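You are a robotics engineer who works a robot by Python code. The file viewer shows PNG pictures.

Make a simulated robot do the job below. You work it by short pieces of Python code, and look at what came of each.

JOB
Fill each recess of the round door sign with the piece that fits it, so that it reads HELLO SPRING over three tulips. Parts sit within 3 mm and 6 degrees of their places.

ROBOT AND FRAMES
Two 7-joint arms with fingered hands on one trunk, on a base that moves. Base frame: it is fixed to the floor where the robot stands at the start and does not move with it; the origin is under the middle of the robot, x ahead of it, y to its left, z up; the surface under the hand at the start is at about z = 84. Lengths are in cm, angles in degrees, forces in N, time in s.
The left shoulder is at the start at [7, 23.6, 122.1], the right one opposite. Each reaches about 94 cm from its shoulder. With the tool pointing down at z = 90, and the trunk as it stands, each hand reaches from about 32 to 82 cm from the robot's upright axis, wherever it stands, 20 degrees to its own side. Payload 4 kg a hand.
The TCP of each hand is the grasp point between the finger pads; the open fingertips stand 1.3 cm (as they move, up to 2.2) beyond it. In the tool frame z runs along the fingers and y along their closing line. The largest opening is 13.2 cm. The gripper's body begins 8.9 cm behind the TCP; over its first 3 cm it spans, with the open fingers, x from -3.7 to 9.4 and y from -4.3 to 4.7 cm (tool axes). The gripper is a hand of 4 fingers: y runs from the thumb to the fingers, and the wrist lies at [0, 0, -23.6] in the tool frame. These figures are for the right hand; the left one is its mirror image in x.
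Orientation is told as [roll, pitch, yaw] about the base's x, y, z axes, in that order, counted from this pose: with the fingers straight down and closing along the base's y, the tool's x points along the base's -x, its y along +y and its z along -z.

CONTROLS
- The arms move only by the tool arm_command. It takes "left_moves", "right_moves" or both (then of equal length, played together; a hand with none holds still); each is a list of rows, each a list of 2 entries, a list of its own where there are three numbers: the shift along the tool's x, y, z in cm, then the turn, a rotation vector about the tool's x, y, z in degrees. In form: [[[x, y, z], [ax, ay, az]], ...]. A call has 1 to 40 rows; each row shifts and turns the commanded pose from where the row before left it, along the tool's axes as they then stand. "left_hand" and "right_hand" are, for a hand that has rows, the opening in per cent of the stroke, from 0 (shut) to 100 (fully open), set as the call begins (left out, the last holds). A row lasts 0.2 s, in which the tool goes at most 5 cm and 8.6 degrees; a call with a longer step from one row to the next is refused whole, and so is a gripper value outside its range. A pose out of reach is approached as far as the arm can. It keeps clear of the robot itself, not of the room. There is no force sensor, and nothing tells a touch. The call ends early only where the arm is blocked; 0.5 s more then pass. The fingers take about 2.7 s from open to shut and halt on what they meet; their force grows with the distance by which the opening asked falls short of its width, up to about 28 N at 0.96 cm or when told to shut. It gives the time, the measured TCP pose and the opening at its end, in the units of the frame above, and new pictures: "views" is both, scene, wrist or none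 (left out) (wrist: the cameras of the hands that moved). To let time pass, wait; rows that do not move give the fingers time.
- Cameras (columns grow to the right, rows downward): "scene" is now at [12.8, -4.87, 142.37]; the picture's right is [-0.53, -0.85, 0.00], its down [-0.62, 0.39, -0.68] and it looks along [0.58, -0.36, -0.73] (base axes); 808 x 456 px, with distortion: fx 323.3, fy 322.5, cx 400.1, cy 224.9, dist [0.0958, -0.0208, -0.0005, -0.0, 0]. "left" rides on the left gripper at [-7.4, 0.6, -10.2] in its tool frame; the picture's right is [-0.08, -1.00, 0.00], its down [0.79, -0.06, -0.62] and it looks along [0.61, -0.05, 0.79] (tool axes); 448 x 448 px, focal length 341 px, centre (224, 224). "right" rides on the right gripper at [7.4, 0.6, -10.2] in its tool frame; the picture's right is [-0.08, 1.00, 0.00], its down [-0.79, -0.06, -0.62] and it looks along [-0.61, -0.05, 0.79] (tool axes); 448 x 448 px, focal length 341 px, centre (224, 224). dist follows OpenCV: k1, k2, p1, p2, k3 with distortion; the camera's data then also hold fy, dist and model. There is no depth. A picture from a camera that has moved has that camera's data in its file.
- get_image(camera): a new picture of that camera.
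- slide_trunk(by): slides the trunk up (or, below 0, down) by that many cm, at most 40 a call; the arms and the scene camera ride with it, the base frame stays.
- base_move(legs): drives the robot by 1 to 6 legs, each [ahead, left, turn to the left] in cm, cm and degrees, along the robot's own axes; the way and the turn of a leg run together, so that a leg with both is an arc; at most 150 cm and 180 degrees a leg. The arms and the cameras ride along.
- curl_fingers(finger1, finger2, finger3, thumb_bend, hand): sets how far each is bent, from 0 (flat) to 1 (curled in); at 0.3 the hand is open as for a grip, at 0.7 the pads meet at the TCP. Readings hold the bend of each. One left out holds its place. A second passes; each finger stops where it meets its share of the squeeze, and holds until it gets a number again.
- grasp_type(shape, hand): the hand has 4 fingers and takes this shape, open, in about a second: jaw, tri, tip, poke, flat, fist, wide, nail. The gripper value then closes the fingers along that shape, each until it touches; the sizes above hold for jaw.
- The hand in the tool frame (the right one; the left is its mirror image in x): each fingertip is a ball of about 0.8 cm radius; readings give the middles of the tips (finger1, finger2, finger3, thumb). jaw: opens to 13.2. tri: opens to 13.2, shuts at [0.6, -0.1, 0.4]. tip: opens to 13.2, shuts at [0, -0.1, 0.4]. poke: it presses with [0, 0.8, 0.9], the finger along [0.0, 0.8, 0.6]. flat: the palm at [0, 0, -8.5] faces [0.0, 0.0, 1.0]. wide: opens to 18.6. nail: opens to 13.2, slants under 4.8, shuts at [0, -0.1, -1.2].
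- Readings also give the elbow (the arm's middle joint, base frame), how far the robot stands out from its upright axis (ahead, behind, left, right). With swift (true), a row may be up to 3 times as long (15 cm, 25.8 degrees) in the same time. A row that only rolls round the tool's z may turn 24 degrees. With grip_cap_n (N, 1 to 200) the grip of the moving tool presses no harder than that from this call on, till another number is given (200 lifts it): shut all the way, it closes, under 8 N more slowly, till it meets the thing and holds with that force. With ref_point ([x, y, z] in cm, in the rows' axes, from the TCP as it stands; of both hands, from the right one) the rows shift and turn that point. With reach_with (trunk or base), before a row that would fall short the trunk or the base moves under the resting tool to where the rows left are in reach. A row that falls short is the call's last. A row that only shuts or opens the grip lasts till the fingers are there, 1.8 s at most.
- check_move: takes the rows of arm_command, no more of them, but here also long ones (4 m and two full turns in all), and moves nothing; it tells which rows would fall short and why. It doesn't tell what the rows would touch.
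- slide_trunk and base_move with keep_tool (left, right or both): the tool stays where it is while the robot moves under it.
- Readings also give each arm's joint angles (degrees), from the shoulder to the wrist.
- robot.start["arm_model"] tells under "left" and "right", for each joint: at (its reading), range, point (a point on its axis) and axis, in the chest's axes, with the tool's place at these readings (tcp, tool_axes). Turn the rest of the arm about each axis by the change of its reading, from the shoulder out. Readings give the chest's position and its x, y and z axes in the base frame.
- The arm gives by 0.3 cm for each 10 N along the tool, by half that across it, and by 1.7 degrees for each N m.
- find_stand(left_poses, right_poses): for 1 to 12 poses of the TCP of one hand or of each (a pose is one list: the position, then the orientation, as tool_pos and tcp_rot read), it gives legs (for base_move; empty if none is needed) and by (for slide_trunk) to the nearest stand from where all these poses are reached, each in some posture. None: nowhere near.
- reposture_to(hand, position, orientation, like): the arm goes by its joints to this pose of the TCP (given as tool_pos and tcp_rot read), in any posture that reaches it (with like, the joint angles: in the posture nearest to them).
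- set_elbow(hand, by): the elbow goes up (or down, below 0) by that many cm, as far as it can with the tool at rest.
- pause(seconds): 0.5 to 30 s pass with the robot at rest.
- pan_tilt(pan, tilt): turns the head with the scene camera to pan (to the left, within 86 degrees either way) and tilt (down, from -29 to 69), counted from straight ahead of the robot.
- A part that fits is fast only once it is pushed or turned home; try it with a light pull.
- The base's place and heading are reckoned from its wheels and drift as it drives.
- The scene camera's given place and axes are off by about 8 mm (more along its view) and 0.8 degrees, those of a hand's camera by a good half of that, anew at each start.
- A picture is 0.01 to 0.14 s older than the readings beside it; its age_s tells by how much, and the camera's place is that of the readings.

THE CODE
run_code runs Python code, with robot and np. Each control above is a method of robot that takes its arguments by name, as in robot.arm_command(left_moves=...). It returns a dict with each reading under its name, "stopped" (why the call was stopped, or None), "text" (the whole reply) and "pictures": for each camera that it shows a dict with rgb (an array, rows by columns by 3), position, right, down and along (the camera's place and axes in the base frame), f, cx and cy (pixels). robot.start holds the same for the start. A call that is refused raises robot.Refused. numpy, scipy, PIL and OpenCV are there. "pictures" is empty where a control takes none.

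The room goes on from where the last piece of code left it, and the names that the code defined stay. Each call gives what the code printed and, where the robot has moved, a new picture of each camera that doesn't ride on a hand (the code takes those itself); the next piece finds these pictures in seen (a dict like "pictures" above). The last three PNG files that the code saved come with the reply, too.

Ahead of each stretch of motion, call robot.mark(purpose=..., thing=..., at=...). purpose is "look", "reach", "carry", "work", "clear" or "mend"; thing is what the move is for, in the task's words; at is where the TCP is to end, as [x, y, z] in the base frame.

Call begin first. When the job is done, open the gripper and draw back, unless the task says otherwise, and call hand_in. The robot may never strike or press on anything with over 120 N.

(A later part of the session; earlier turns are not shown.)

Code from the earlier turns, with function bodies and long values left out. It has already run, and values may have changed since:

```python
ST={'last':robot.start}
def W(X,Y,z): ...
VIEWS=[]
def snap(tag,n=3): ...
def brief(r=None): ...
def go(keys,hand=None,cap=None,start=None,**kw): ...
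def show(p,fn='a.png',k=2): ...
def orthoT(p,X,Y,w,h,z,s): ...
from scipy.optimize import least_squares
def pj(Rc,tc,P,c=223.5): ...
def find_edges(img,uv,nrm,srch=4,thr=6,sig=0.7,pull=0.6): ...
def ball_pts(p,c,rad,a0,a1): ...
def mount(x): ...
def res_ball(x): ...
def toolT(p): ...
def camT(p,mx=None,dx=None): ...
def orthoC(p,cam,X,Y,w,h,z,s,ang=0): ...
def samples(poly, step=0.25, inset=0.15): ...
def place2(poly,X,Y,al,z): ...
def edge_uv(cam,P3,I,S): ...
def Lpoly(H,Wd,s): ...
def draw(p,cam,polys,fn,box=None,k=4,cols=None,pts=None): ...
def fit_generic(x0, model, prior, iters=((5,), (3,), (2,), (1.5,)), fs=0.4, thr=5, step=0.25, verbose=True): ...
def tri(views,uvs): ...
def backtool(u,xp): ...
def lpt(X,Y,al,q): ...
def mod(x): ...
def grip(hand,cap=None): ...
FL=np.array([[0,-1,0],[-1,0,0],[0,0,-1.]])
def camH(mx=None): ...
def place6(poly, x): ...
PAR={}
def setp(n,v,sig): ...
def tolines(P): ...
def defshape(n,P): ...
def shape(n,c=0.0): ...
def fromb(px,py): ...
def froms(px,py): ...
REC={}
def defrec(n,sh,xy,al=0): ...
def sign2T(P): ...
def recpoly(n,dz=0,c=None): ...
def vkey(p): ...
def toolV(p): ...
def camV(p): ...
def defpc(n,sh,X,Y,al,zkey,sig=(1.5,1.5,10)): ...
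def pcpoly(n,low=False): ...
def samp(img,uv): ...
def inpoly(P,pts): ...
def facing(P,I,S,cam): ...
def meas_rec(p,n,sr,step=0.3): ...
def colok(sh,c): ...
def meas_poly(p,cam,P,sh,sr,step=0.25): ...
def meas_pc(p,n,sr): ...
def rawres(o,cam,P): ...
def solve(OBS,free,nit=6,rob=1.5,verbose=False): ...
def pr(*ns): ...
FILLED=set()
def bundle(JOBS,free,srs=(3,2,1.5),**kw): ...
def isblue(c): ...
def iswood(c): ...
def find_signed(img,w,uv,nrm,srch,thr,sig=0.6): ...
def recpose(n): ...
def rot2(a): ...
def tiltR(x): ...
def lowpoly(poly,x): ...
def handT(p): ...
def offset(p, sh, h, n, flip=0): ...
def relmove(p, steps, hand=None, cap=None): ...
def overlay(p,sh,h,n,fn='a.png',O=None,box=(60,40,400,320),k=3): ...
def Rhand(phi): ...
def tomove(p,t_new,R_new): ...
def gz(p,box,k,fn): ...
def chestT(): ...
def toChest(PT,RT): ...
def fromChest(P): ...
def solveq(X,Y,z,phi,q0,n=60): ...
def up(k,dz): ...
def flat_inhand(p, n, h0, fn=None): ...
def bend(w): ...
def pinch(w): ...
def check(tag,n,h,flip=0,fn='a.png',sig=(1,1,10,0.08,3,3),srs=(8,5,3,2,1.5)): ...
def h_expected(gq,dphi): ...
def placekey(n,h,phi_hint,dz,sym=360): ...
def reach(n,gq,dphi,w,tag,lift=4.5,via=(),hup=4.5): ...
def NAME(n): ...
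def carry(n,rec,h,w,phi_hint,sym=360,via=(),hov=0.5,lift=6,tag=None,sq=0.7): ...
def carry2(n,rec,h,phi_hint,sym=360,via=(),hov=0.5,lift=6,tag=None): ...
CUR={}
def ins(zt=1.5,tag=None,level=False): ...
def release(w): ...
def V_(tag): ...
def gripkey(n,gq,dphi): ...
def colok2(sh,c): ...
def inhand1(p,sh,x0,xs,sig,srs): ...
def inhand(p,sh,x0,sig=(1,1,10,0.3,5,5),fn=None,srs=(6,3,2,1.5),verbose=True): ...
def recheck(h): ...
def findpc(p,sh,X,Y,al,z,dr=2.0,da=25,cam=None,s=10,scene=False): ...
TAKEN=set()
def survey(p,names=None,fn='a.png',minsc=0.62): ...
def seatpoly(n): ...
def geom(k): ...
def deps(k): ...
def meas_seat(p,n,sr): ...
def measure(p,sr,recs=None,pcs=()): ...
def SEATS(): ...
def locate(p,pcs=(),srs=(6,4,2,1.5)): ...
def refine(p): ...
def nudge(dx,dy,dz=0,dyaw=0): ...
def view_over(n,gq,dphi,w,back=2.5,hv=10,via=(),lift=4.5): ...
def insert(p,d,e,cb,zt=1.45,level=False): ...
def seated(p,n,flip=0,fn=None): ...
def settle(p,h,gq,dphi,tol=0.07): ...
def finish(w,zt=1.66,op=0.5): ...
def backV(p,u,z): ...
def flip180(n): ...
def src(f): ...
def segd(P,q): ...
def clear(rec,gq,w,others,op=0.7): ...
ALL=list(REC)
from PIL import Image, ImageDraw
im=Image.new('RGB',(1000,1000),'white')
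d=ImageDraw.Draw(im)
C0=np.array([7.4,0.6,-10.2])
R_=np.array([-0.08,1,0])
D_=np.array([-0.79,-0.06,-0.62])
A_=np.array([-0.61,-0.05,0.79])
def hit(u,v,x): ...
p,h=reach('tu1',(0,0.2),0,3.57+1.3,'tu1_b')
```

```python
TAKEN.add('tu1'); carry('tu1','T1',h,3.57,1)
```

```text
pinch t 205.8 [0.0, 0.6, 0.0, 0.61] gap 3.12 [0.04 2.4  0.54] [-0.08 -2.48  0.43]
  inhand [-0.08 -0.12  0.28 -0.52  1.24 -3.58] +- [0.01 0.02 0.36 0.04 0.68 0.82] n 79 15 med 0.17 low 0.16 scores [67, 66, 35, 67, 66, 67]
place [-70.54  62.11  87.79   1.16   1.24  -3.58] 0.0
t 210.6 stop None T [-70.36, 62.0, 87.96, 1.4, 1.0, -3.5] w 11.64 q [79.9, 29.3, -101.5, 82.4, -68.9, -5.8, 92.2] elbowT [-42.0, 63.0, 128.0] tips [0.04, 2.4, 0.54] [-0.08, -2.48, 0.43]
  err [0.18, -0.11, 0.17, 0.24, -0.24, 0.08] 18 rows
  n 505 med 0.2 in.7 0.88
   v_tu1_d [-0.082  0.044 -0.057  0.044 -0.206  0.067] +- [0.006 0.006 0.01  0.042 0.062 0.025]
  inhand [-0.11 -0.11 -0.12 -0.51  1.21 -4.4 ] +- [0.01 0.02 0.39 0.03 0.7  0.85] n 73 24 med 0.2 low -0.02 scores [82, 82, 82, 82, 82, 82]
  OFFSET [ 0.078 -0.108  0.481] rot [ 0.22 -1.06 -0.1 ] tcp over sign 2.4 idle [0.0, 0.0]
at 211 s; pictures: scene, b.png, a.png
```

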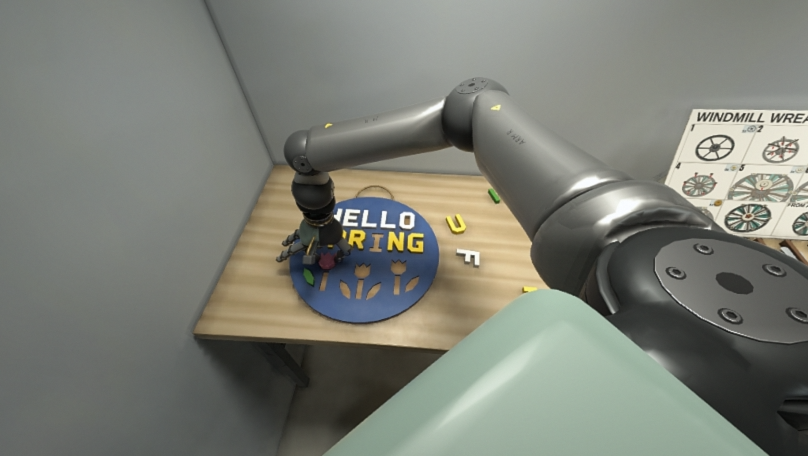

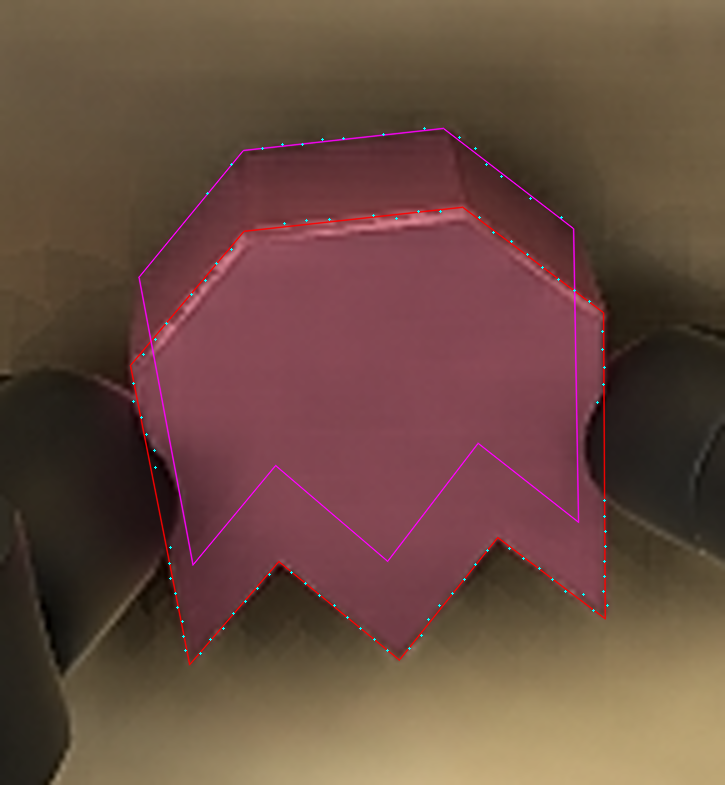

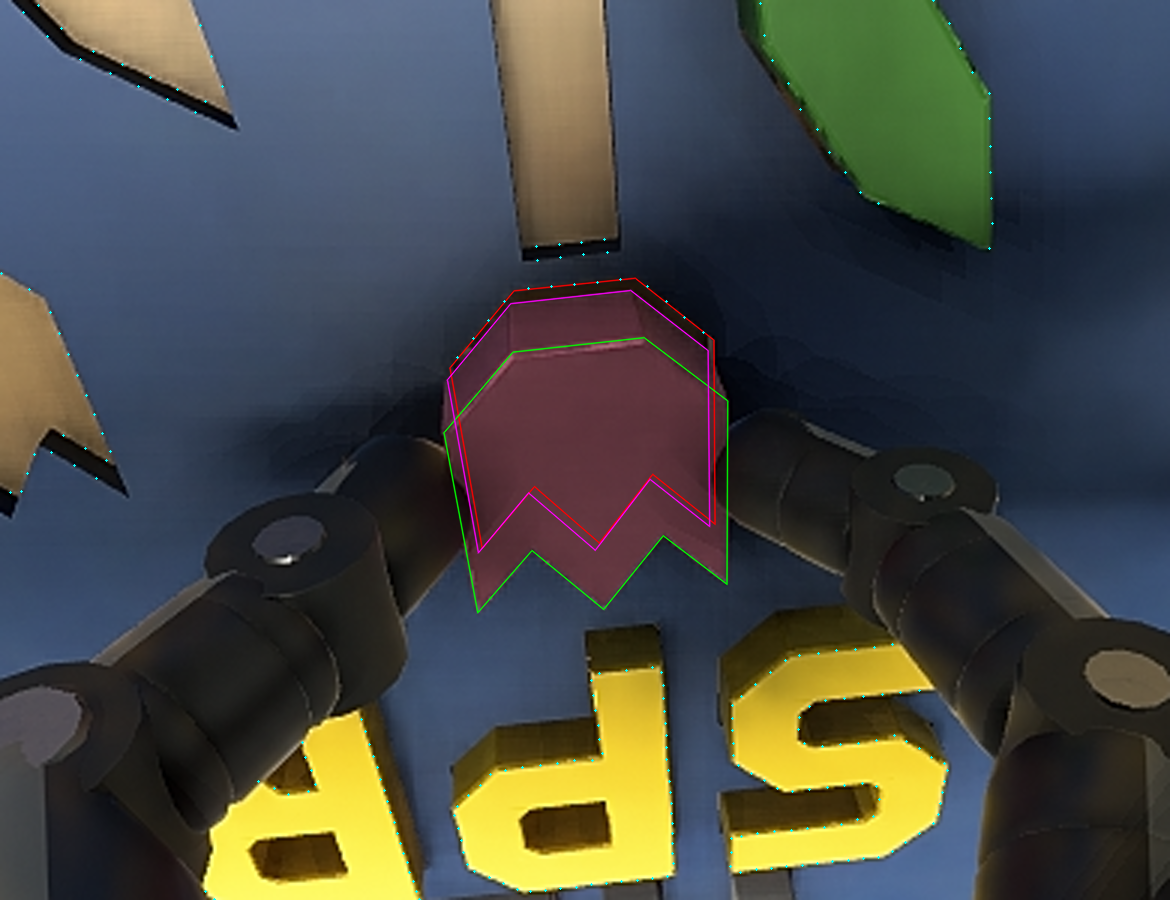

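```python
refine(CUR['p']); recheck(CUR['h']); print(finish(3.57, zt=1.64))
```

```text
n 7542 med 0.11 in.7 0.95
  OFFSET [ 0.078 -0.11   0.487] rot [ 0.22 -1.03 -0.12]
  hand err [ 0.084 -0.127] ask [-0.049  0.066]
t 211.5 stop None T [-70.48, 62.04, 87.05, 1.4, 1.0, -3.5] w 11.63 q [79.3, 29.0, -101.7, 81.5, -68.2, -6.0, 91.5] elbowT [-42.0, 63.0, 128.0] tips [0.04, 2.4, 0.54] [-0.01, -2.41, 0.47]
  err [0.11, -0.13, 0.04, 0.24, -0.24, 0.08]
  n 479 med 0.19 in.7 0.89
   v_tu1_e83 [-0.008  0.034 -0.002  0.024 -0.208 -0.001] +- [0.005 0.006 0.009 0.039 0.062 0.024]
  inhand [-0.11 -0.07  0.05 -0.56  0.82 -4.07] +- [0.01 0.02 0.37 0.03 0.67 0.83] n 77 22 med 0.22 low -0.19 scores [73, 73, 73, 73, 73, 73]
  OFFSET [ 0.052  0.022 -0.277] rot [-0.18 -0.75  0.04] tcp over sign 1.7 idle [0.0, 0.0]
  hand moved [-0.007  0.101 -0.716] asked [-0.078  0.11 ] in-hand change [-0.01  0.04  0.17 -0.05 -0.39  0.32]
pinch t 212.7 [0.0, 0.57, 0.0, 0.6] gap 3.7 [-0.04  2.89  0.46] [-0.01 -2.57  0.32]
  n 491 med 0.2 in.7 0.87
   v_tu1_f84 [-0.032  0.032 -0.003  0.035 -0.2    0.007] +- [0.005 0.006 0.009 0.039 0.062 0.024]
  hand moved [ 0.029 -0.003 -0.007]
  seated T1 dX,dY,dal,dz,rx,ry [-0.06 -0.02  0.57 -0.02  0.32  0.63] +- [0.01 0.03 0.34 0.05 0.72 0.9 ] n 86 of 91 med 0.25
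  SEATED
  n 8069 med 0.12 in.7 0.95
True
at 213 s; pictures: scene, b.png, a.png
```

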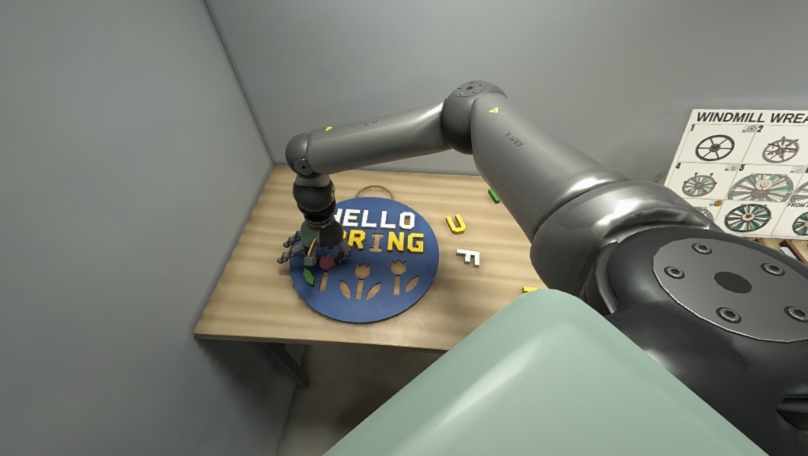

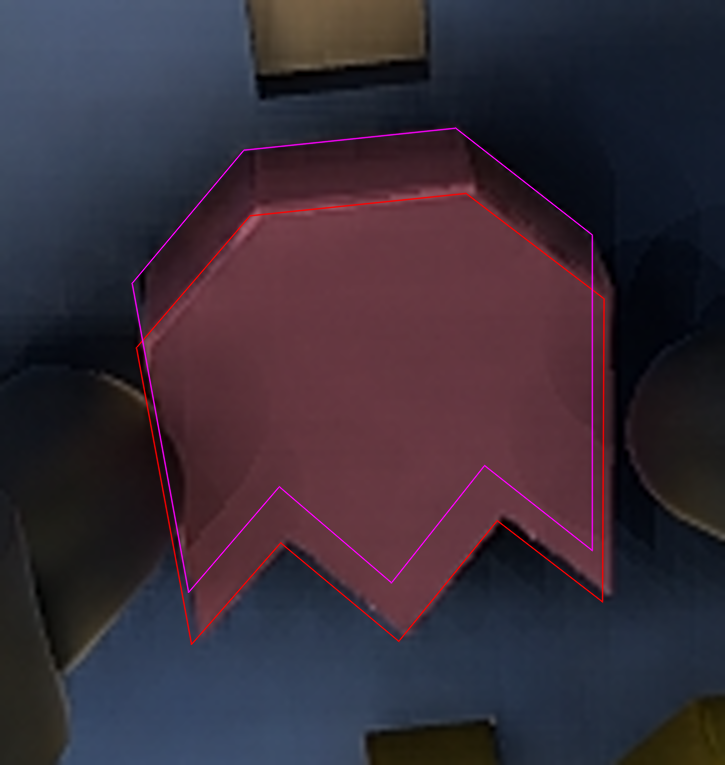

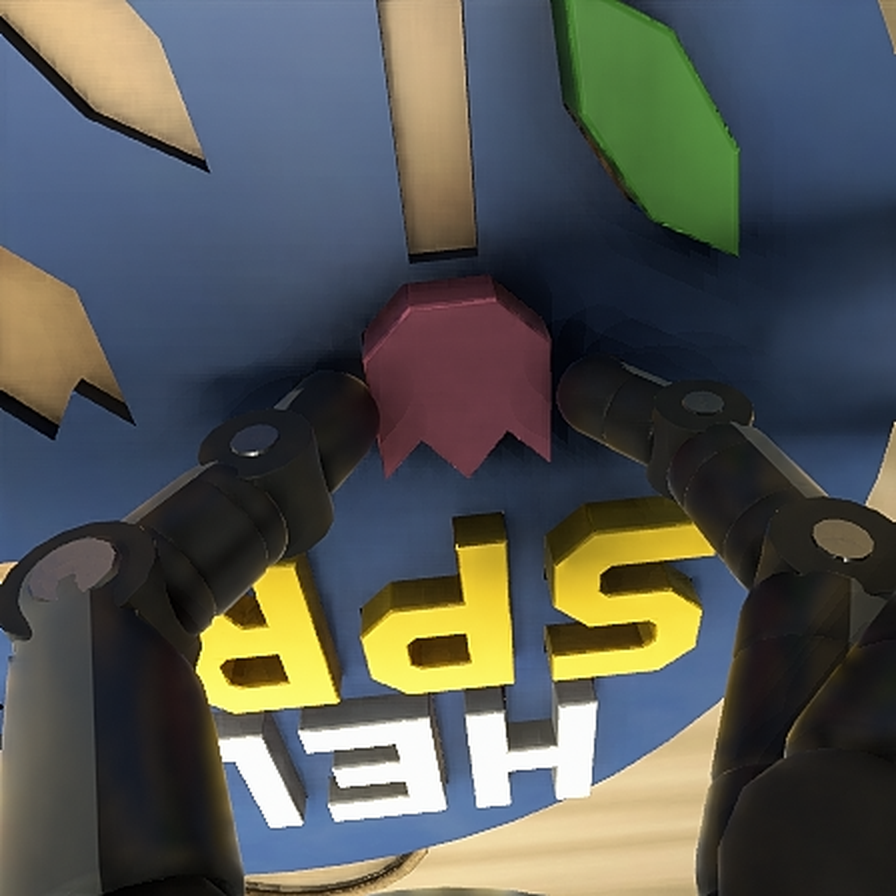

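```python
def liftoff(w=None,dz=3.0):
    c=ST['cmd'].copy(); k=up(c,dz); robot.mark(purpose='clear',thing=NAME(CUR['n']),at=W(*k[:3]).tolist())
    go([k],hand=None if w is None else w/13.2*100,start=c,amax=1.4)
liftoff(4.7)
p,h=reach('st1',(0,1.3),0,1.17+1.3,'st1_b',lift=0,via=[up(ST['cmd'],2.5)+np.array([3,2,0,0,0,0])])
```

```text
t 213.8 stop None T [-70.49, 62.06, 90.03, 0.9, 1.0, -3.6] w 4.74 q [81.6, 30.2, -99.9, 84.4, -71.5, -5.2, 93.7] elbowT [-41.0, 63.0, 129.0] tips [-0.03, 3.19, 0.5] [0.05, -3.35, 0.28]
  err [0.1, -0.11, 0.02, -0.26, -0.24, -0.02] 3 rows
t 218.2 stop None T [-27.44, 90.5, 86.02, 22.5, -0.2, -1.8] w 2.35 q [77.8, 56.6, -116.4, 37.2, -59.9, 25.5, 7.2] elbowT [-25.0, 64.0, 128.0] tips [-0.07, 2.03, 0.51] [0.03, -2.22, 0.34]
  err [0.18, -0.24, 0.25, -0.02, -0.2, 0.2] 17 rows
  inhand [ 0.05 -1.12 -0.2  -0.62  0.19 -2.  ] +- [0.01 0.03 0.23 0.06 0.43 0.5 ] n 75 6 med 0.34 low 0.25 scores [53, 51, 53, 53, 53, 47]
  vs expected [ 0.02  0.18 -0.2  -0.16  0.19  0.  ]
at 218 s; pictures: scene, b.png, a.png
```

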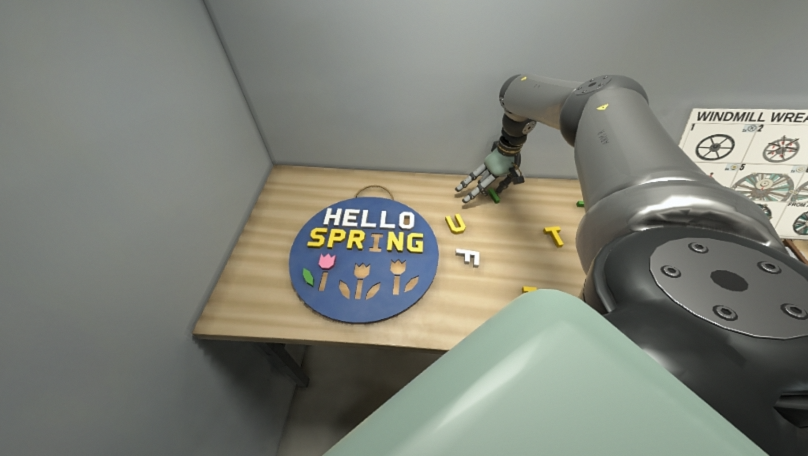

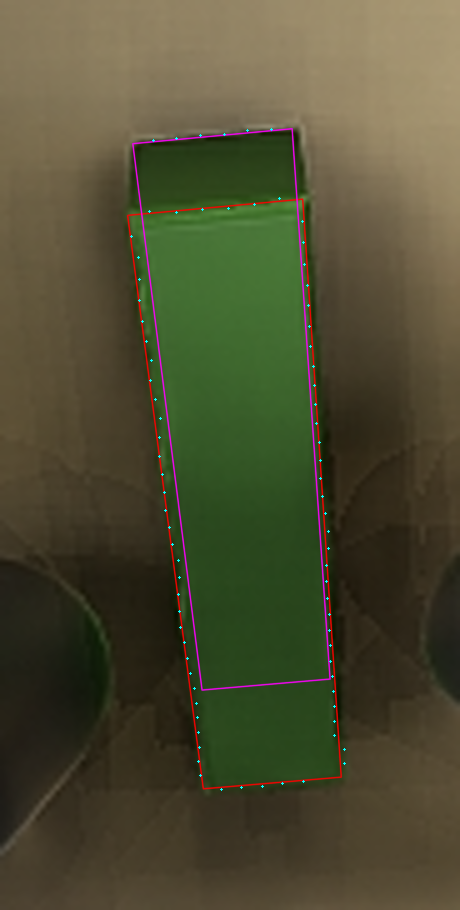

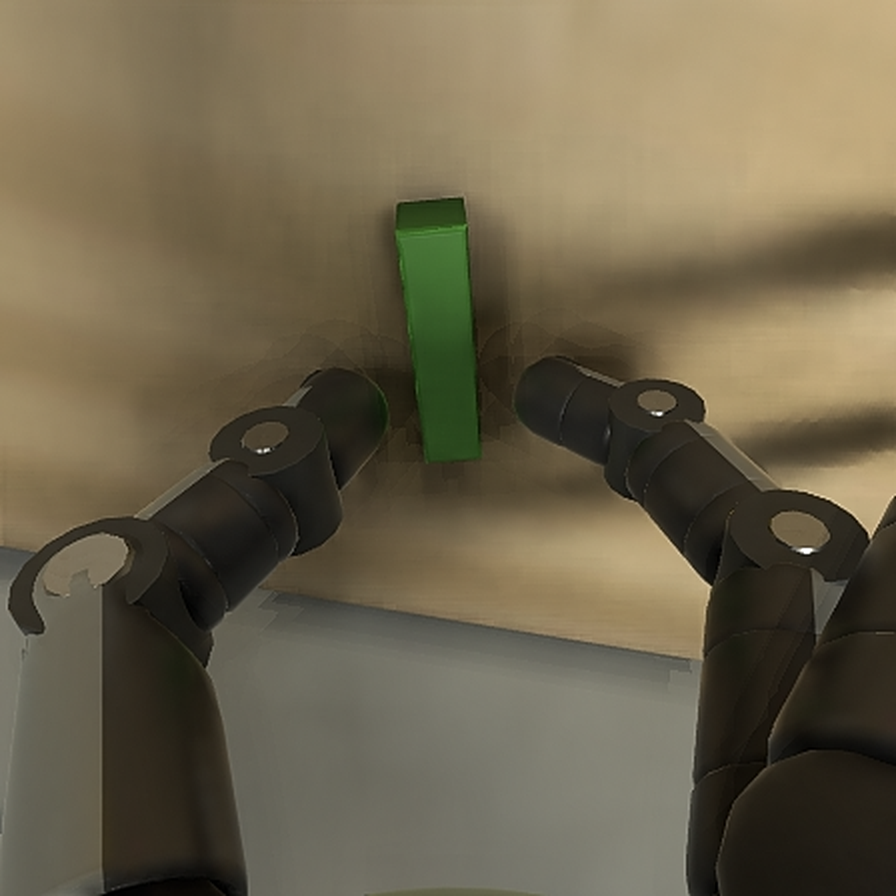

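```python
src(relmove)
v=rot2(22.5)@[0,0.18]
robot.mark(purpose='reach',thing=NAME('st1'),at=W(*(ST['cmd'][:3]+[v[0],v[1],-0.17])).tolist())
relmove(p,[([v[0],v[1],-0.17],[0,0,0],None)]); p=snap('st1_b2'); h=flat_inhand(p,'st1',h+[0,-0.18,0,0.2,0,0],'b.png')
```

```text
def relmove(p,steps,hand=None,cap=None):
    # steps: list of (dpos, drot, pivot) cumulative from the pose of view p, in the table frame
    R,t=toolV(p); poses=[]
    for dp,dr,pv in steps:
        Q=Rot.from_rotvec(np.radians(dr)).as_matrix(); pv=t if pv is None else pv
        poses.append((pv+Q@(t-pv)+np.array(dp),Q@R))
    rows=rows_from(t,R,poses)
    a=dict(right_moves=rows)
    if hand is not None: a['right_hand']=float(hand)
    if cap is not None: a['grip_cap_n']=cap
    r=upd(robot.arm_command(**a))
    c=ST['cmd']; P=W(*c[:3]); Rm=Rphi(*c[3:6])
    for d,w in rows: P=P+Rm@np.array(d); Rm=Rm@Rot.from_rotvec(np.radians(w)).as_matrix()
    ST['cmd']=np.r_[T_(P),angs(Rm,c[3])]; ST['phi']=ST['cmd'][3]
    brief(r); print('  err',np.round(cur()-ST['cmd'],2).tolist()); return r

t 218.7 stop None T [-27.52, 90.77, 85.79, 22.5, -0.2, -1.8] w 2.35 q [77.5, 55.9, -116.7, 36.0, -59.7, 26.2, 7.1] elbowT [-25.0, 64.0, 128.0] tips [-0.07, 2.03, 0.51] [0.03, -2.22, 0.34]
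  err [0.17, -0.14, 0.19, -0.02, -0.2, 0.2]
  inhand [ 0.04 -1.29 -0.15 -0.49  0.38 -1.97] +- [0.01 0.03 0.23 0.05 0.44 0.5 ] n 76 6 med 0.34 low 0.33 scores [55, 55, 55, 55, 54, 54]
at 219 s; pictures: scene, b.png
```

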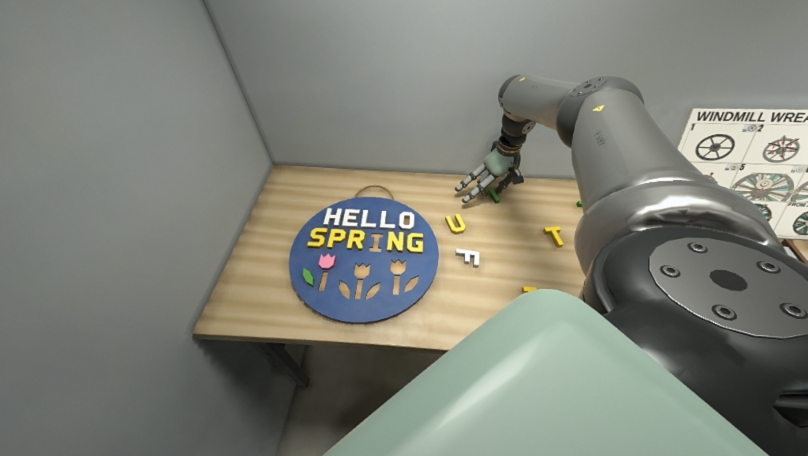

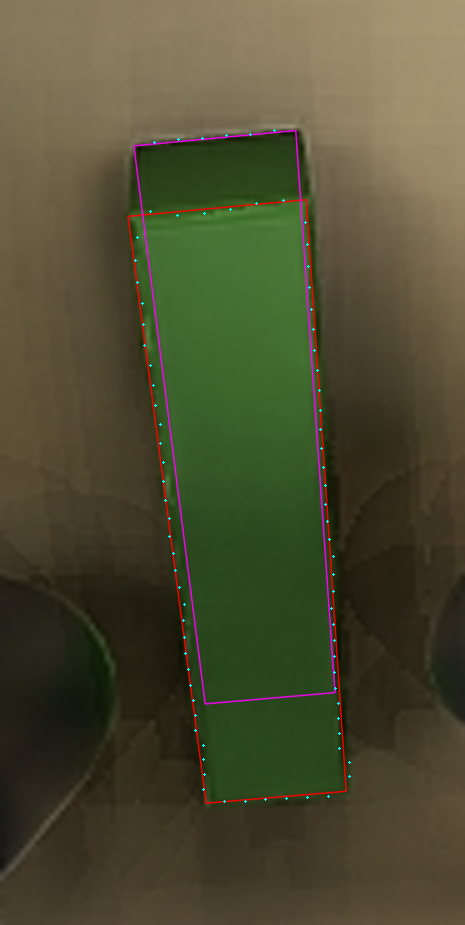

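```python
pinch(1.17-0.7); p=snap('st1_c'); h=inhand(p,'stem',h,sig=(1,1,10,0.1,2,2),fn='b.png',srs=(10,6,3,2,1.5)); show(p)
```

```text
pinch t 219.9 [0.0, 0.67, 0.0, 0.68] gap 0.86 [-0.01  1.29  0.69] [-0.02 -1.33  0.43]
  inhand [-0.07 -1.27 -0.03 -0.46  1.29 -2.01] +- [0.01 0.02 0.21 0.05 0.77 1.86] n 71 6 med 0.23 low 0.31 scores [58, 57, 17, 58, 57, 58]
at 220 s; pictures: scene, b.png, a.png
```

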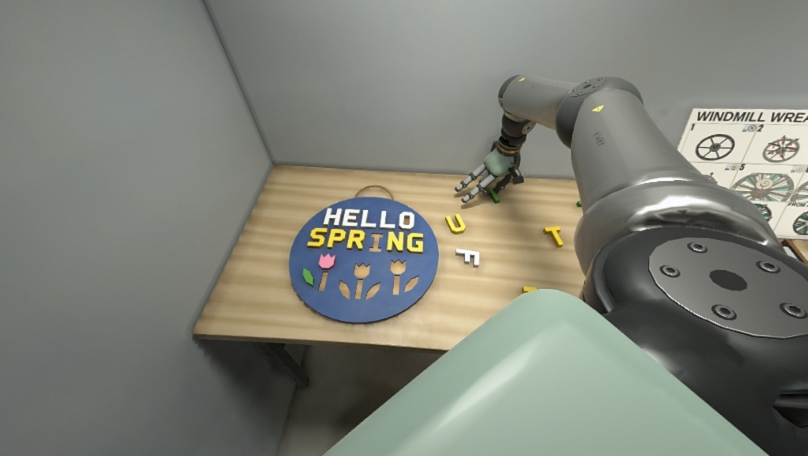

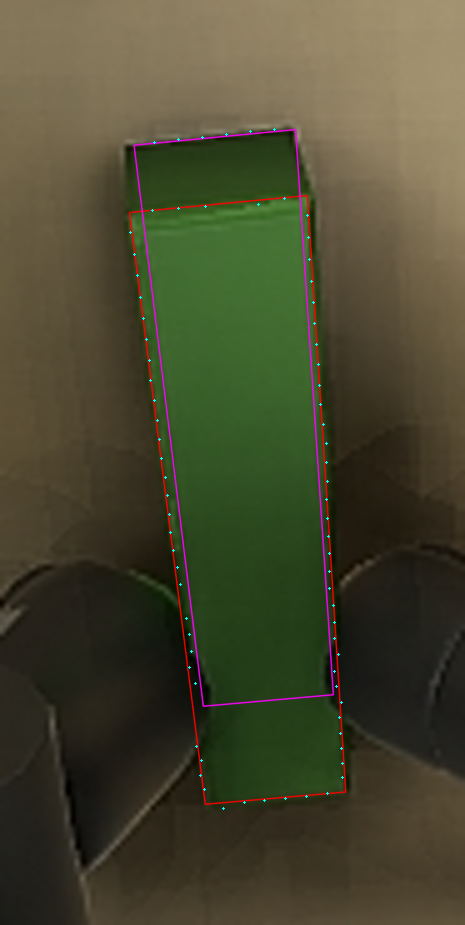

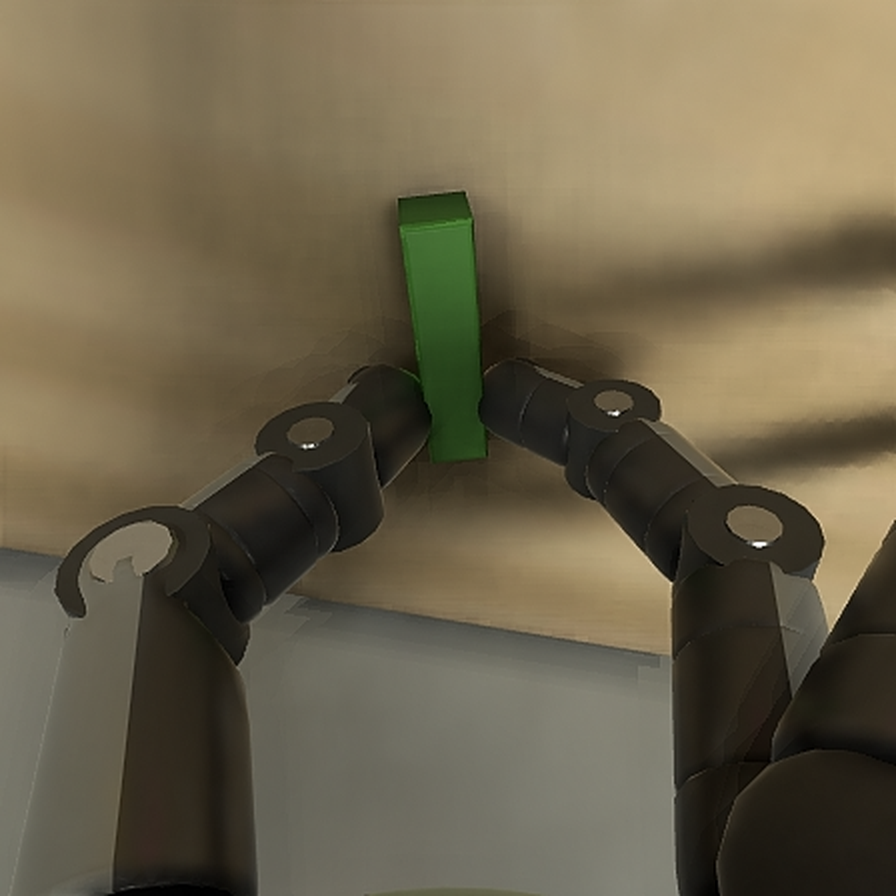

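```python
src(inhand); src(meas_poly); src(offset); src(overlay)
h[5]=-4.5
TAKEN.add('st1'); carry2('st1','M1',h,1,180)
```

```text
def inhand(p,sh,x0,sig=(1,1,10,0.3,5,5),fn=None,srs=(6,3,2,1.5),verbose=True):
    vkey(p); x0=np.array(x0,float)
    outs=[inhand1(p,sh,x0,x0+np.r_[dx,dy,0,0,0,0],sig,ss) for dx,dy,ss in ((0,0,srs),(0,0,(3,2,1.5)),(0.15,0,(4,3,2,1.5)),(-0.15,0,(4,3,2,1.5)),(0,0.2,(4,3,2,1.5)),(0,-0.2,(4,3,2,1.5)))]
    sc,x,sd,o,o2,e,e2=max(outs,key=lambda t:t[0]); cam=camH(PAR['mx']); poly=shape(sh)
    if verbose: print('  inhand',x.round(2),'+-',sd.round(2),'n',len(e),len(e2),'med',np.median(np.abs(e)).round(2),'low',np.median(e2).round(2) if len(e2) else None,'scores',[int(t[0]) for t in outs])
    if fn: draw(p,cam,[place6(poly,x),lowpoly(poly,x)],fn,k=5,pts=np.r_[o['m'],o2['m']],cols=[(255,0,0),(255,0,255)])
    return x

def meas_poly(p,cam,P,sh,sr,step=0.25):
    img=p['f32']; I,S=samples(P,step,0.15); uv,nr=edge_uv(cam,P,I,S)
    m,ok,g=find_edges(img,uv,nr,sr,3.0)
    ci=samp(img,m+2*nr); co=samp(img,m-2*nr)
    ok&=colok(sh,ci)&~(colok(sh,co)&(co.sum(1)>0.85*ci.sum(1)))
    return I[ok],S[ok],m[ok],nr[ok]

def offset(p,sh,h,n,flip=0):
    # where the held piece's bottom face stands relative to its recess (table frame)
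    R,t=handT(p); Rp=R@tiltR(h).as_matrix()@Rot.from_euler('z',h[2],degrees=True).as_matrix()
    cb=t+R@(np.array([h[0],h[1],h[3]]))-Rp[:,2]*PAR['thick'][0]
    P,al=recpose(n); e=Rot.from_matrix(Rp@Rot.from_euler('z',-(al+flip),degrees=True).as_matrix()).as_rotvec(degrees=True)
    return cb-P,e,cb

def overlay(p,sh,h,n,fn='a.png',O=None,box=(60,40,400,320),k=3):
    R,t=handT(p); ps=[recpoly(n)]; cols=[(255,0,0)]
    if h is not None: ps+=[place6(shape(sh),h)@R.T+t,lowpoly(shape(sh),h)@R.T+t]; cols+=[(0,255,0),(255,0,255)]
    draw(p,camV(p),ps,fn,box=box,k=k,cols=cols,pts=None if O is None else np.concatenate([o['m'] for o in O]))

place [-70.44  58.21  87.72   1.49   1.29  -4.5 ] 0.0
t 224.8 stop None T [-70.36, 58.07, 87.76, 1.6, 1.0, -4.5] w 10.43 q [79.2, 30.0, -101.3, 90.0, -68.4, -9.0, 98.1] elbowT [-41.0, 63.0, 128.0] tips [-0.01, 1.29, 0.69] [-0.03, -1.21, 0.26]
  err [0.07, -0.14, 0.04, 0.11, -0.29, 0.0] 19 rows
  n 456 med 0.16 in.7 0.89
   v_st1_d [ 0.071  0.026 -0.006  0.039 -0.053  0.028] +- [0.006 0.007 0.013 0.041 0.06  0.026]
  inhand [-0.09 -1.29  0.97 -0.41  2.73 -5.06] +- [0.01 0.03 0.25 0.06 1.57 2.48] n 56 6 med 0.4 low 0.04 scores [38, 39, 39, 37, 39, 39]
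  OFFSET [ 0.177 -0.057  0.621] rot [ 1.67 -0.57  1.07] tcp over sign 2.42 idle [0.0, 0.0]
at 225 s; pictures: scene, a.png
```

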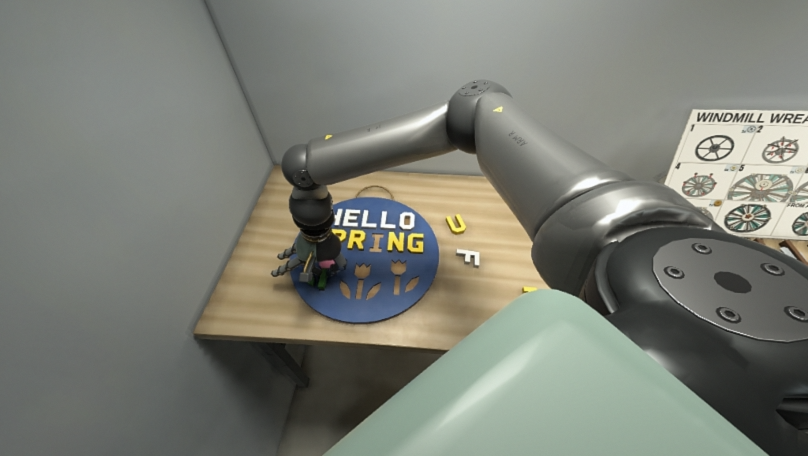

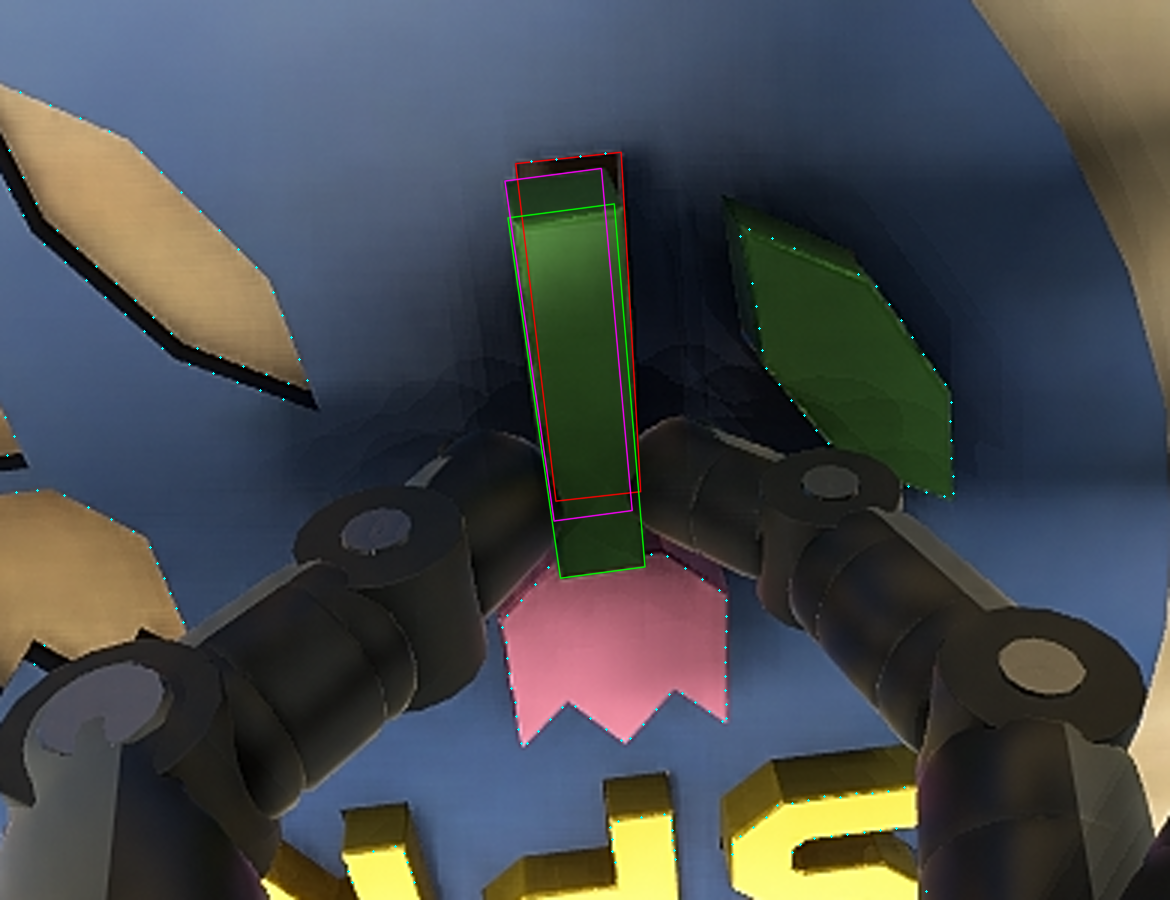

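```python
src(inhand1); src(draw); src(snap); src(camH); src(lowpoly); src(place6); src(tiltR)
import cv2
def big(p,box,k=8,gam=0.6,fn='a.png',polys=(),cam=None,cols=((255,0,0),(255,0,255),(0,255,255))):
    a=p['f32'][box[1]:box[3],box[0]:box[2]]; a=(np.clip(a/255,0,1)**gam*255).astype(np.uint8)
    a=cv2.resize(a,None,fx=k,fy=k,interpolation=cv2.INTER_CUBIC); im=Image.fromarray(a); d=ImageDraw.Draw(im)
    for P,c in zip(polys,cols):
        u=(pj(*cam,P)-[box[0],box[1]]+0.5)*k-0.5; d.line([tuple(x) for x in np.r_[u,u[:1]]],fill=c)
    im.save(fn)
big(CUR['p'],(175,80,275,245),k=8)
```

```text
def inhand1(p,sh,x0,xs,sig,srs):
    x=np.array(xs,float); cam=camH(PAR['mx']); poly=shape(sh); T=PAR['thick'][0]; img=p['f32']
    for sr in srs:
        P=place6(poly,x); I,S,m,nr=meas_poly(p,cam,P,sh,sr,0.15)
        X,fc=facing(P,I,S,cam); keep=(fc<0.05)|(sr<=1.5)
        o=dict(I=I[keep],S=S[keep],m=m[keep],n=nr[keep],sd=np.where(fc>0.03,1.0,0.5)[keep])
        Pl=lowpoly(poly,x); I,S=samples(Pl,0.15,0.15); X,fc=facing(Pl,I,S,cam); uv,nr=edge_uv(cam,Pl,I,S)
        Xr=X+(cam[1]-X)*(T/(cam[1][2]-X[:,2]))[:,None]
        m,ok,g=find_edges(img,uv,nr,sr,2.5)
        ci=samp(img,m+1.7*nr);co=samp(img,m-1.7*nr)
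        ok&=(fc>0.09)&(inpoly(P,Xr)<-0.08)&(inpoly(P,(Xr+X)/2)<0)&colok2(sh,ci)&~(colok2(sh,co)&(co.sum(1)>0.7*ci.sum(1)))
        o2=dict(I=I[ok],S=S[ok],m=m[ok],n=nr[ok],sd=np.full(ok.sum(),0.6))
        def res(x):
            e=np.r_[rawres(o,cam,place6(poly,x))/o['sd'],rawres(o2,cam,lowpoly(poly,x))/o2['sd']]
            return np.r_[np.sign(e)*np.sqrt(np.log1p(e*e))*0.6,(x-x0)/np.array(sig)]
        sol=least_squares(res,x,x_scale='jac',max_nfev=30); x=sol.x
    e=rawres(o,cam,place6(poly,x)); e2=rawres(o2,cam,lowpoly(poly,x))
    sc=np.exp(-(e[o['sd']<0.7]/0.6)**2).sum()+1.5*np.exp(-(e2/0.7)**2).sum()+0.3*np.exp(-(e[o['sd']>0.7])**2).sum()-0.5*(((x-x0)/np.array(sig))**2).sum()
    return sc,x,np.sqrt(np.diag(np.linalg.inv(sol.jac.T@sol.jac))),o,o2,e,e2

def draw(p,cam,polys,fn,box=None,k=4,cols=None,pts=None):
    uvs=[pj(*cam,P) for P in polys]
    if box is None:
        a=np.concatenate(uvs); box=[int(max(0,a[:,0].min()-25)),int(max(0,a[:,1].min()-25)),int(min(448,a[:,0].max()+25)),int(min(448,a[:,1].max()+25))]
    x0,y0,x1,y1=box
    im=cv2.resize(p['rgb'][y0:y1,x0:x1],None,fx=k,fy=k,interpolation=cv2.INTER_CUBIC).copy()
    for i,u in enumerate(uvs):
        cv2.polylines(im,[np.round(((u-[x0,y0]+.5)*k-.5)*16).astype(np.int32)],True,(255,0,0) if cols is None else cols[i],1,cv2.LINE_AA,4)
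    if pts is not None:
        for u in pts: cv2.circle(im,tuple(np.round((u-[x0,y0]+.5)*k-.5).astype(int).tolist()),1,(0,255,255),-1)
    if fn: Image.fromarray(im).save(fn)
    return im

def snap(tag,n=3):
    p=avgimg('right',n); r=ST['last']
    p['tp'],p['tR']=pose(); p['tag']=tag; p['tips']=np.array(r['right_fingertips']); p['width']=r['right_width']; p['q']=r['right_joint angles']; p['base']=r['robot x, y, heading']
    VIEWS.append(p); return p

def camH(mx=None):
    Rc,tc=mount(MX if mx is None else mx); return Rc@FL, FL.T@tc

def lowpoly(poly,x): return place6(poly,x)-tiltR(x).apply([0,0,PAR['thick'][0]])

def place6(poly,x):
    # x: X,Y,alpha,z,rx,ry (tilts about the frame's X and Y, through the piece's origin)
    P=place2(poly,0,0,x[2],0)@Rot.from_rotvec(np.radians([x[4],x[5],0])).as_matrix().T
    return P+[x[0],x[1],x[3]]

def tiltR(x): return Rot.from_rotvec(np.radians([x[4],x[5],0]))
at 225 s; pictures: a.png
```

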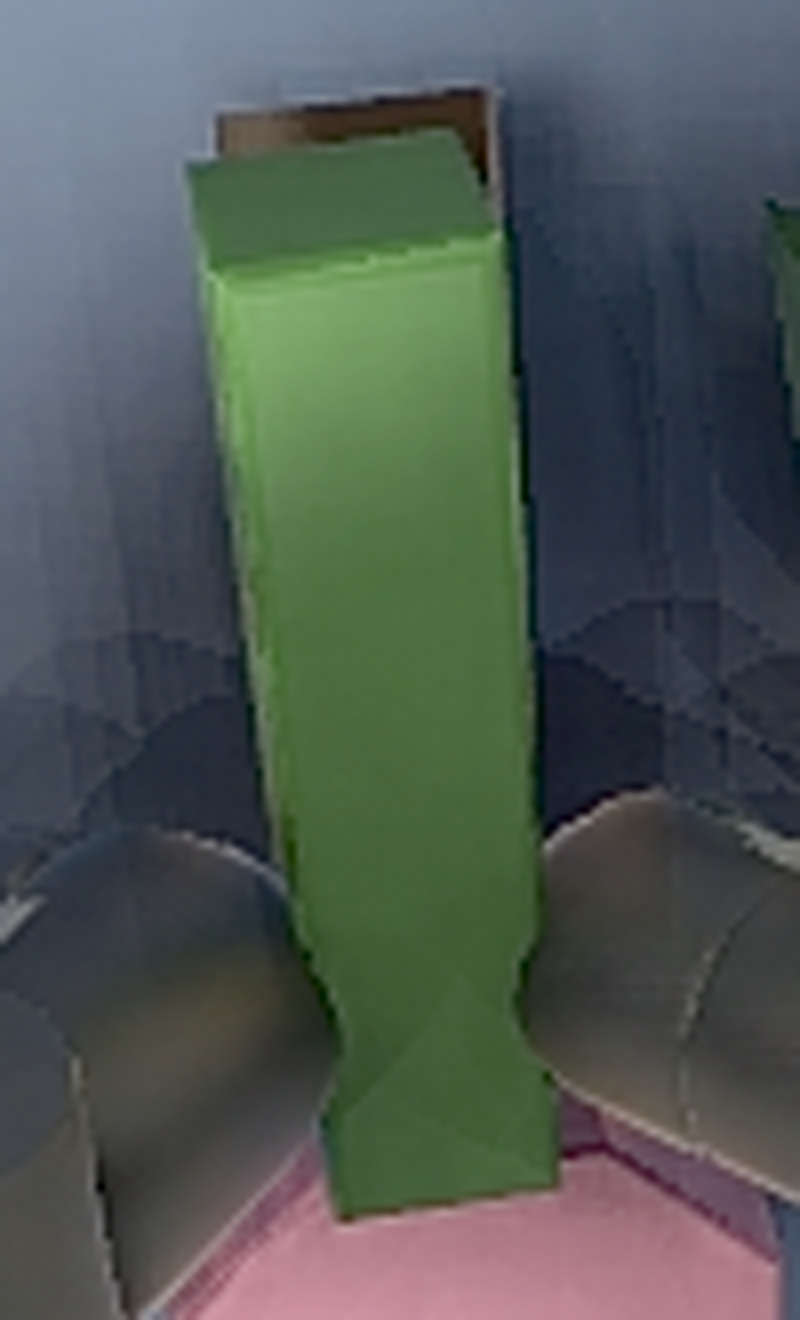

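```python
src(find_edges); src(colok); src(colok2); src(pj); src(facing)
def silfit(p,sh,x0,sig=(1,1,10,0.15,4,6),fn='b.png',srs=(3,2,1.5,1.5),verbose=True):
    from scipy.spatial import ConvexHull
    cam=camH(PAR['mx']); poly=shape(sh); n=len(poly); x0=np.array(x0,float); x=x0.copy(); img=p['f32']
    V=lambda x: np.r_[place6(poly,x),lowpoly(poly,x)]
    for sr in srs:
        u=pj(*cam,V(x)); hv=ConvexHull(u).vertices; c=u[hv].mean(0); E=[]; 
        for a,b in zip(hv,np.roll(hv,-1)):
            L=np.linalg.norm(u[b]-u[a]); t=(u[b]-u[a])/L; nr=np.array([t[1],-t[0]]); nr*=np.sign(nr@(c-u[a]))
            for s in np.arange(2.0,L-1.9,2.0 if L<40 else 3.0): E.append((a,b,*(u[a]+t*s),*nr))
        E=np.array(E); m,ok,g=find_edges(img,E[:,2:4],E[:,4:6],sr,2.5); nr=E[:,4:6]
        ci=samp(img,m+2*nr); co=samp(img,m-2*nr); ok&=colok2(sh,ci)&~(colok2(sh,co)&(co.sum(1)>0.8*ci.sum(1)))
        tips=pj(*cam,p['tips'][[1,3]]@FL); ok&=np.min([np.linalg.norm(m-t,axis=1) for t in tips],0)>27
        A=E[ok,0].astype(int); B=E[ok,1].astype(int); M=m[ok]; N0=nr[ok]
        def raw(x):
            u=pj(*cam,V(x)); t=u[B]-u[A]; t/=np.linalg.norm(t,axis=1)[:,None]; nn=np.c_[t[:,1],-t[:,0]]; nn*=np.sign((nn*N0).sum(1))[:,None]; return ((M-u[A])*nn).sum(1)
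        def res(x):
            e=raw(x)/0.5; return np.r_[np.sign(e)*np.sqrt(np.log1p(e*e))*0.6,(x-x0)/np.array(sig)]
        sol=least_squares(res,x,x_scale='jac'); x=sol.x
    if verbose: print('  silfit',x.round(2),'+-',np.sqrt(np.diag(np.linalg.inv(sol.jac.T@sol.jac))).round(2),'n',len(M),'of',len(E),'med',np.median(np.abs(raw(x))).round(2),'mean',np.mean(raw(x)).round(2))
    if fn: draw(p,cam,[place6(poly,x),lowpoly(poly,x)],fn,k=6,pts=M,cols=[(255,0,0),(255,0,255)])
    return x
p=CUR['p']; cam=camH(PAR['mx']); poly=shape('stem')
obs=np.array([(187,164),(452,126),(208,272),(500,234),(336,1220),(559,1188)])/8+[175,80]-0.5+1/16
def cres(x):
    T_3=place6(poly,x); L_=lowpoly(poly,x); P=np.array([L_[1],L_[0],T_3[1],T_3[0],T_3[2],T_3[3]]); return (pj(*cam,P)-obs).ravel()
s=least_squares(lambda x:np.r_[cres(x)/0.5,(x-CUR['h'])/[1,1,10,.15,4,10]],CUR['h']); print(s.x.round(2),cres(s.x).round(1))
h2=silfit(p,'stem',s.x); recheck(h2)
```

```text
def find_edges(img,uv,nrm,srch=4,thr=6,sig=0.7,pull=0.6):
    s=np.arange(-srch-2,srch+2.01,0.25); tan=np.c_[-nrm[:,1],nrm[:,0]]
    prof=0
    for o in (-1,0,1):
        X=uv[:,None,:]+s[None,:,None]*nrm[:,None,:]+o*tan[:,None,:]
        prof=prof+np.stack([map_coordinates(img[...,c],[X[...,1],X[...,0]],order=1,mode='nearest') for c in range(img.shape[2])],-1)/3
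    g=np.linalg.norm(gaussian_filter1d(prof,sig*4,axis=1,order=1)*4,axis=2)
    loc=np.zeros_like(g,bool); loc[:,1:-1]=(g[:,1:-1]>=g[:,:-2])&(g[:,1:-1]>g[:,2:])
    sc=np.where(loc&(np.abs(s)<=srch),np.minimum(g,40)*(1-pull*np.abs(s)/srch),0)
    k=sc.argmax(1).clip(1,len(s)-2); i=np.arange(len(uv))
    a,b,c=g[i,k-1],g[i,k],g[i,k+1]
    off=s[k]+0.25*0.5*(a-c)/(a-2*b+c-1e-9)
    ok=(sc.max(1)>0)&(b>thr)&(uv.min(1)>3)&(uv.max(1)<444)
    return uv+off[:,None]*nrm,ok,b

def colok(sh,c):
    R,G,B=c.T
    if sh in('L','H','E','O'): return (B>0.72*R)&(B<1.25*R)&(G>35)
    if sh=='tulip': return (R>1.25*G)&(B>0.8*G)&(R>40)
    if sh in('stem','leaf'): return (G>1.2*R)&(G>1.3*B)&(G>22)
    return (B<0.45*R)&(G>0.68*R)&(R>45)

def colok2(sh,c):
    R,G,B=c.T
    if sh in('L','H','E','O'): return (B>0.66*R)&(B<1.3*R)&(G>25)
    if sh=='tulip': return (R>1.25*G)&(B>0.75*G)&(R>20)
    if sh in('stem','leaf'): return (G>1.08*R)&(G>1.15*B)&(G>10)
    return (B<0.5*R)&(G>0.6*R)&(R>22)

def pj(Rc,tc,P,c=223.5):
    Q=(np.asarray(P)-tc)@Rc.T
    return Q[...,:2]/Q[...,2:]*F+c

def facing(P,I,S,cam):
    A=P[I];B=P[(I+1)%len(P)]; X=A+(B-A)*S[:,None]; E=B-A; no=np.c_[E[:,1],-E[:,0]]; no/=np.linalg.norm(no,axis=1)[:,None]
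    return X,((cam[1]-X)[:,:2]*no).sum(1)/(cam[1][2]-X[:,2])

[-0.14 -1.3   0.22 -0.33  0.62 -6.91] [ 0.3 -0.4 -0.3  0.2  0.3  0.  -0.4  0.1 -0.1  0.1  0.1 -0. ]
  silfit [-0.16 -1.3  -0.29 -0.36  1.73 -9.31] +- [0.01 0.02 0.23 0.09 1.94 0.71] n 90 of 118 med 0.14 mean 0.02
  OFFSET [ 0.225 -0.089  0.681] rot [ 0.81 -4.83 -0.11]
at 225 s; pictures: b.png
```

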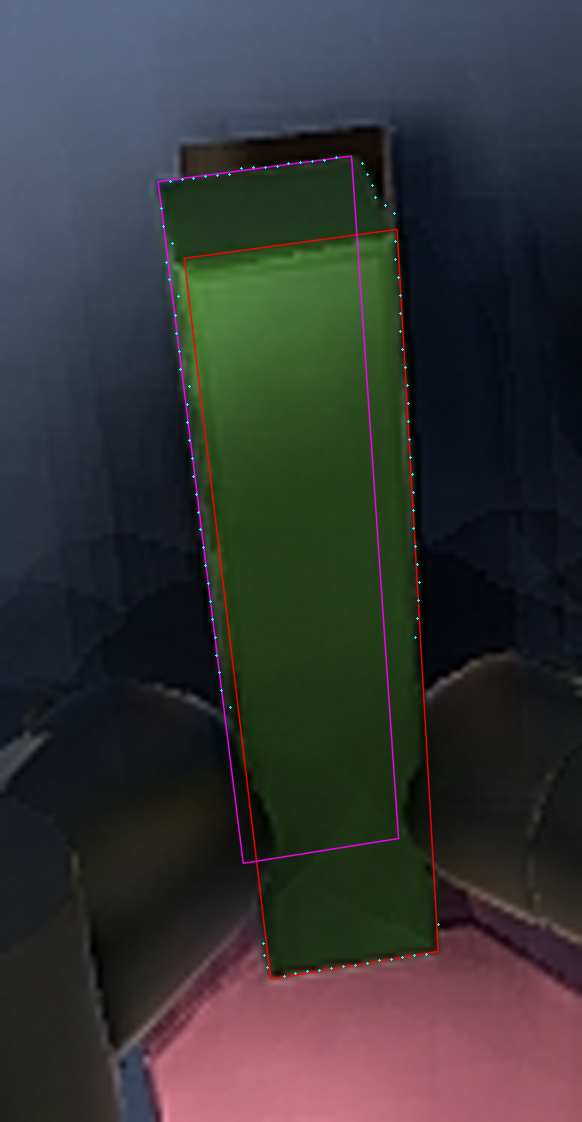

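```python
inhand_top=inhand
def inhand(p,sh,x0,sig=(1,1,10,0.3,5,5),fn=None,srs=(6,3,2,1.5),verbose=True):
    if sh=='stem' and sig[5]>1:
        vkey(p); x0=np.array(x0,float); t=p['tips']; x0[5]=0.5*x0[5]-0.5*np.degrees(np.arctan2(t[1,2]-t[3,2],t[1,1]-t[3,1]))
        return silfit(p,sh,x0,sig=(1,1,10,max(sig[3],0.08),3,5),fn=fn or 'b.png',srs=(5,3,2,1.5,1.5),verbose=verbose)
    return inhand_top(p,sh,x0,sig,fn,srs,verbose)
def trim(dz_to=0.25,level=True):
    C=CUR; p,d,e,cb=C['p'],C['d'],C['e'],C['cb']; t0=handT(p)[1]
    eh=(t0-ST['cmd'][:3])[:2]; a=-d[:2]+np.clip(0.35*eh,-0.07,0.07); rot=[-e[0]*level*(abs(e[0])>1.5),-e[1]*level*(abs(e[1])>1.5),-e[2]*(abs(e[2])>0.3)]
    print('  ask',a.round(3),np.round(rot,2))
    relmove(p,[([a[0],a[1],dz_to-d[2]],rot,cb)])
    p,h,d,e,cb=check(C['n']+'_t%d'%len(VIEWS),C['rec'],C['h'],C['flip']); CUR.update(p=p,h=h,d=d,e=e,cb=cb)
print(CUR['d'],CUR['h'])
trim(0.3)
```

```text
[ 0.22458936 -0.08892591  0.68063072] [-0.15689488 -1.30124197 -0.28909758 -0.35693868  1.7341962  -9.31311519]
  ask [-0.16  0.06] [-0.    4.83  0.  ]
t 225.6 stop None T [-70.2, 58.2, 87.45, 1.6, 0.9, -9.4] w 10.44 q [77.6, 34.0, -100.7, 93.7, -63.2, -11.8, 96.4] elbowT [-39.0, 64.0, 127.0] tips [-0.01, 1.29, 0.69] [-0.03, -1.21, 0.26]
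  err [0.25, -0.07, 0.12, 0.02, -0.25, -0.07]
  n 491 med 0.17 in.7 0.92
   v_st1_t89 [ 0.008  0.001 -0.071 -0.025 -0.155  0.077] +- [0.006 0.007 0.012 0.04  0.053 0.025]
  silfit [-0.15 -1.31 -0.51 -0.33  1.94 -9.33] +- [0.01 0.01 0.23 0.06 1.28 0.55] n 90 of 119 med 0.15 mean 0.03
  OFFSET [ 0.099 -0.048  0.301] rot [ 1.03 -0.03 -0.42] tcp over sign 2.01 idle [0.0, 0.0]
at 226 s; pictures: scene, b.png, a.png
```

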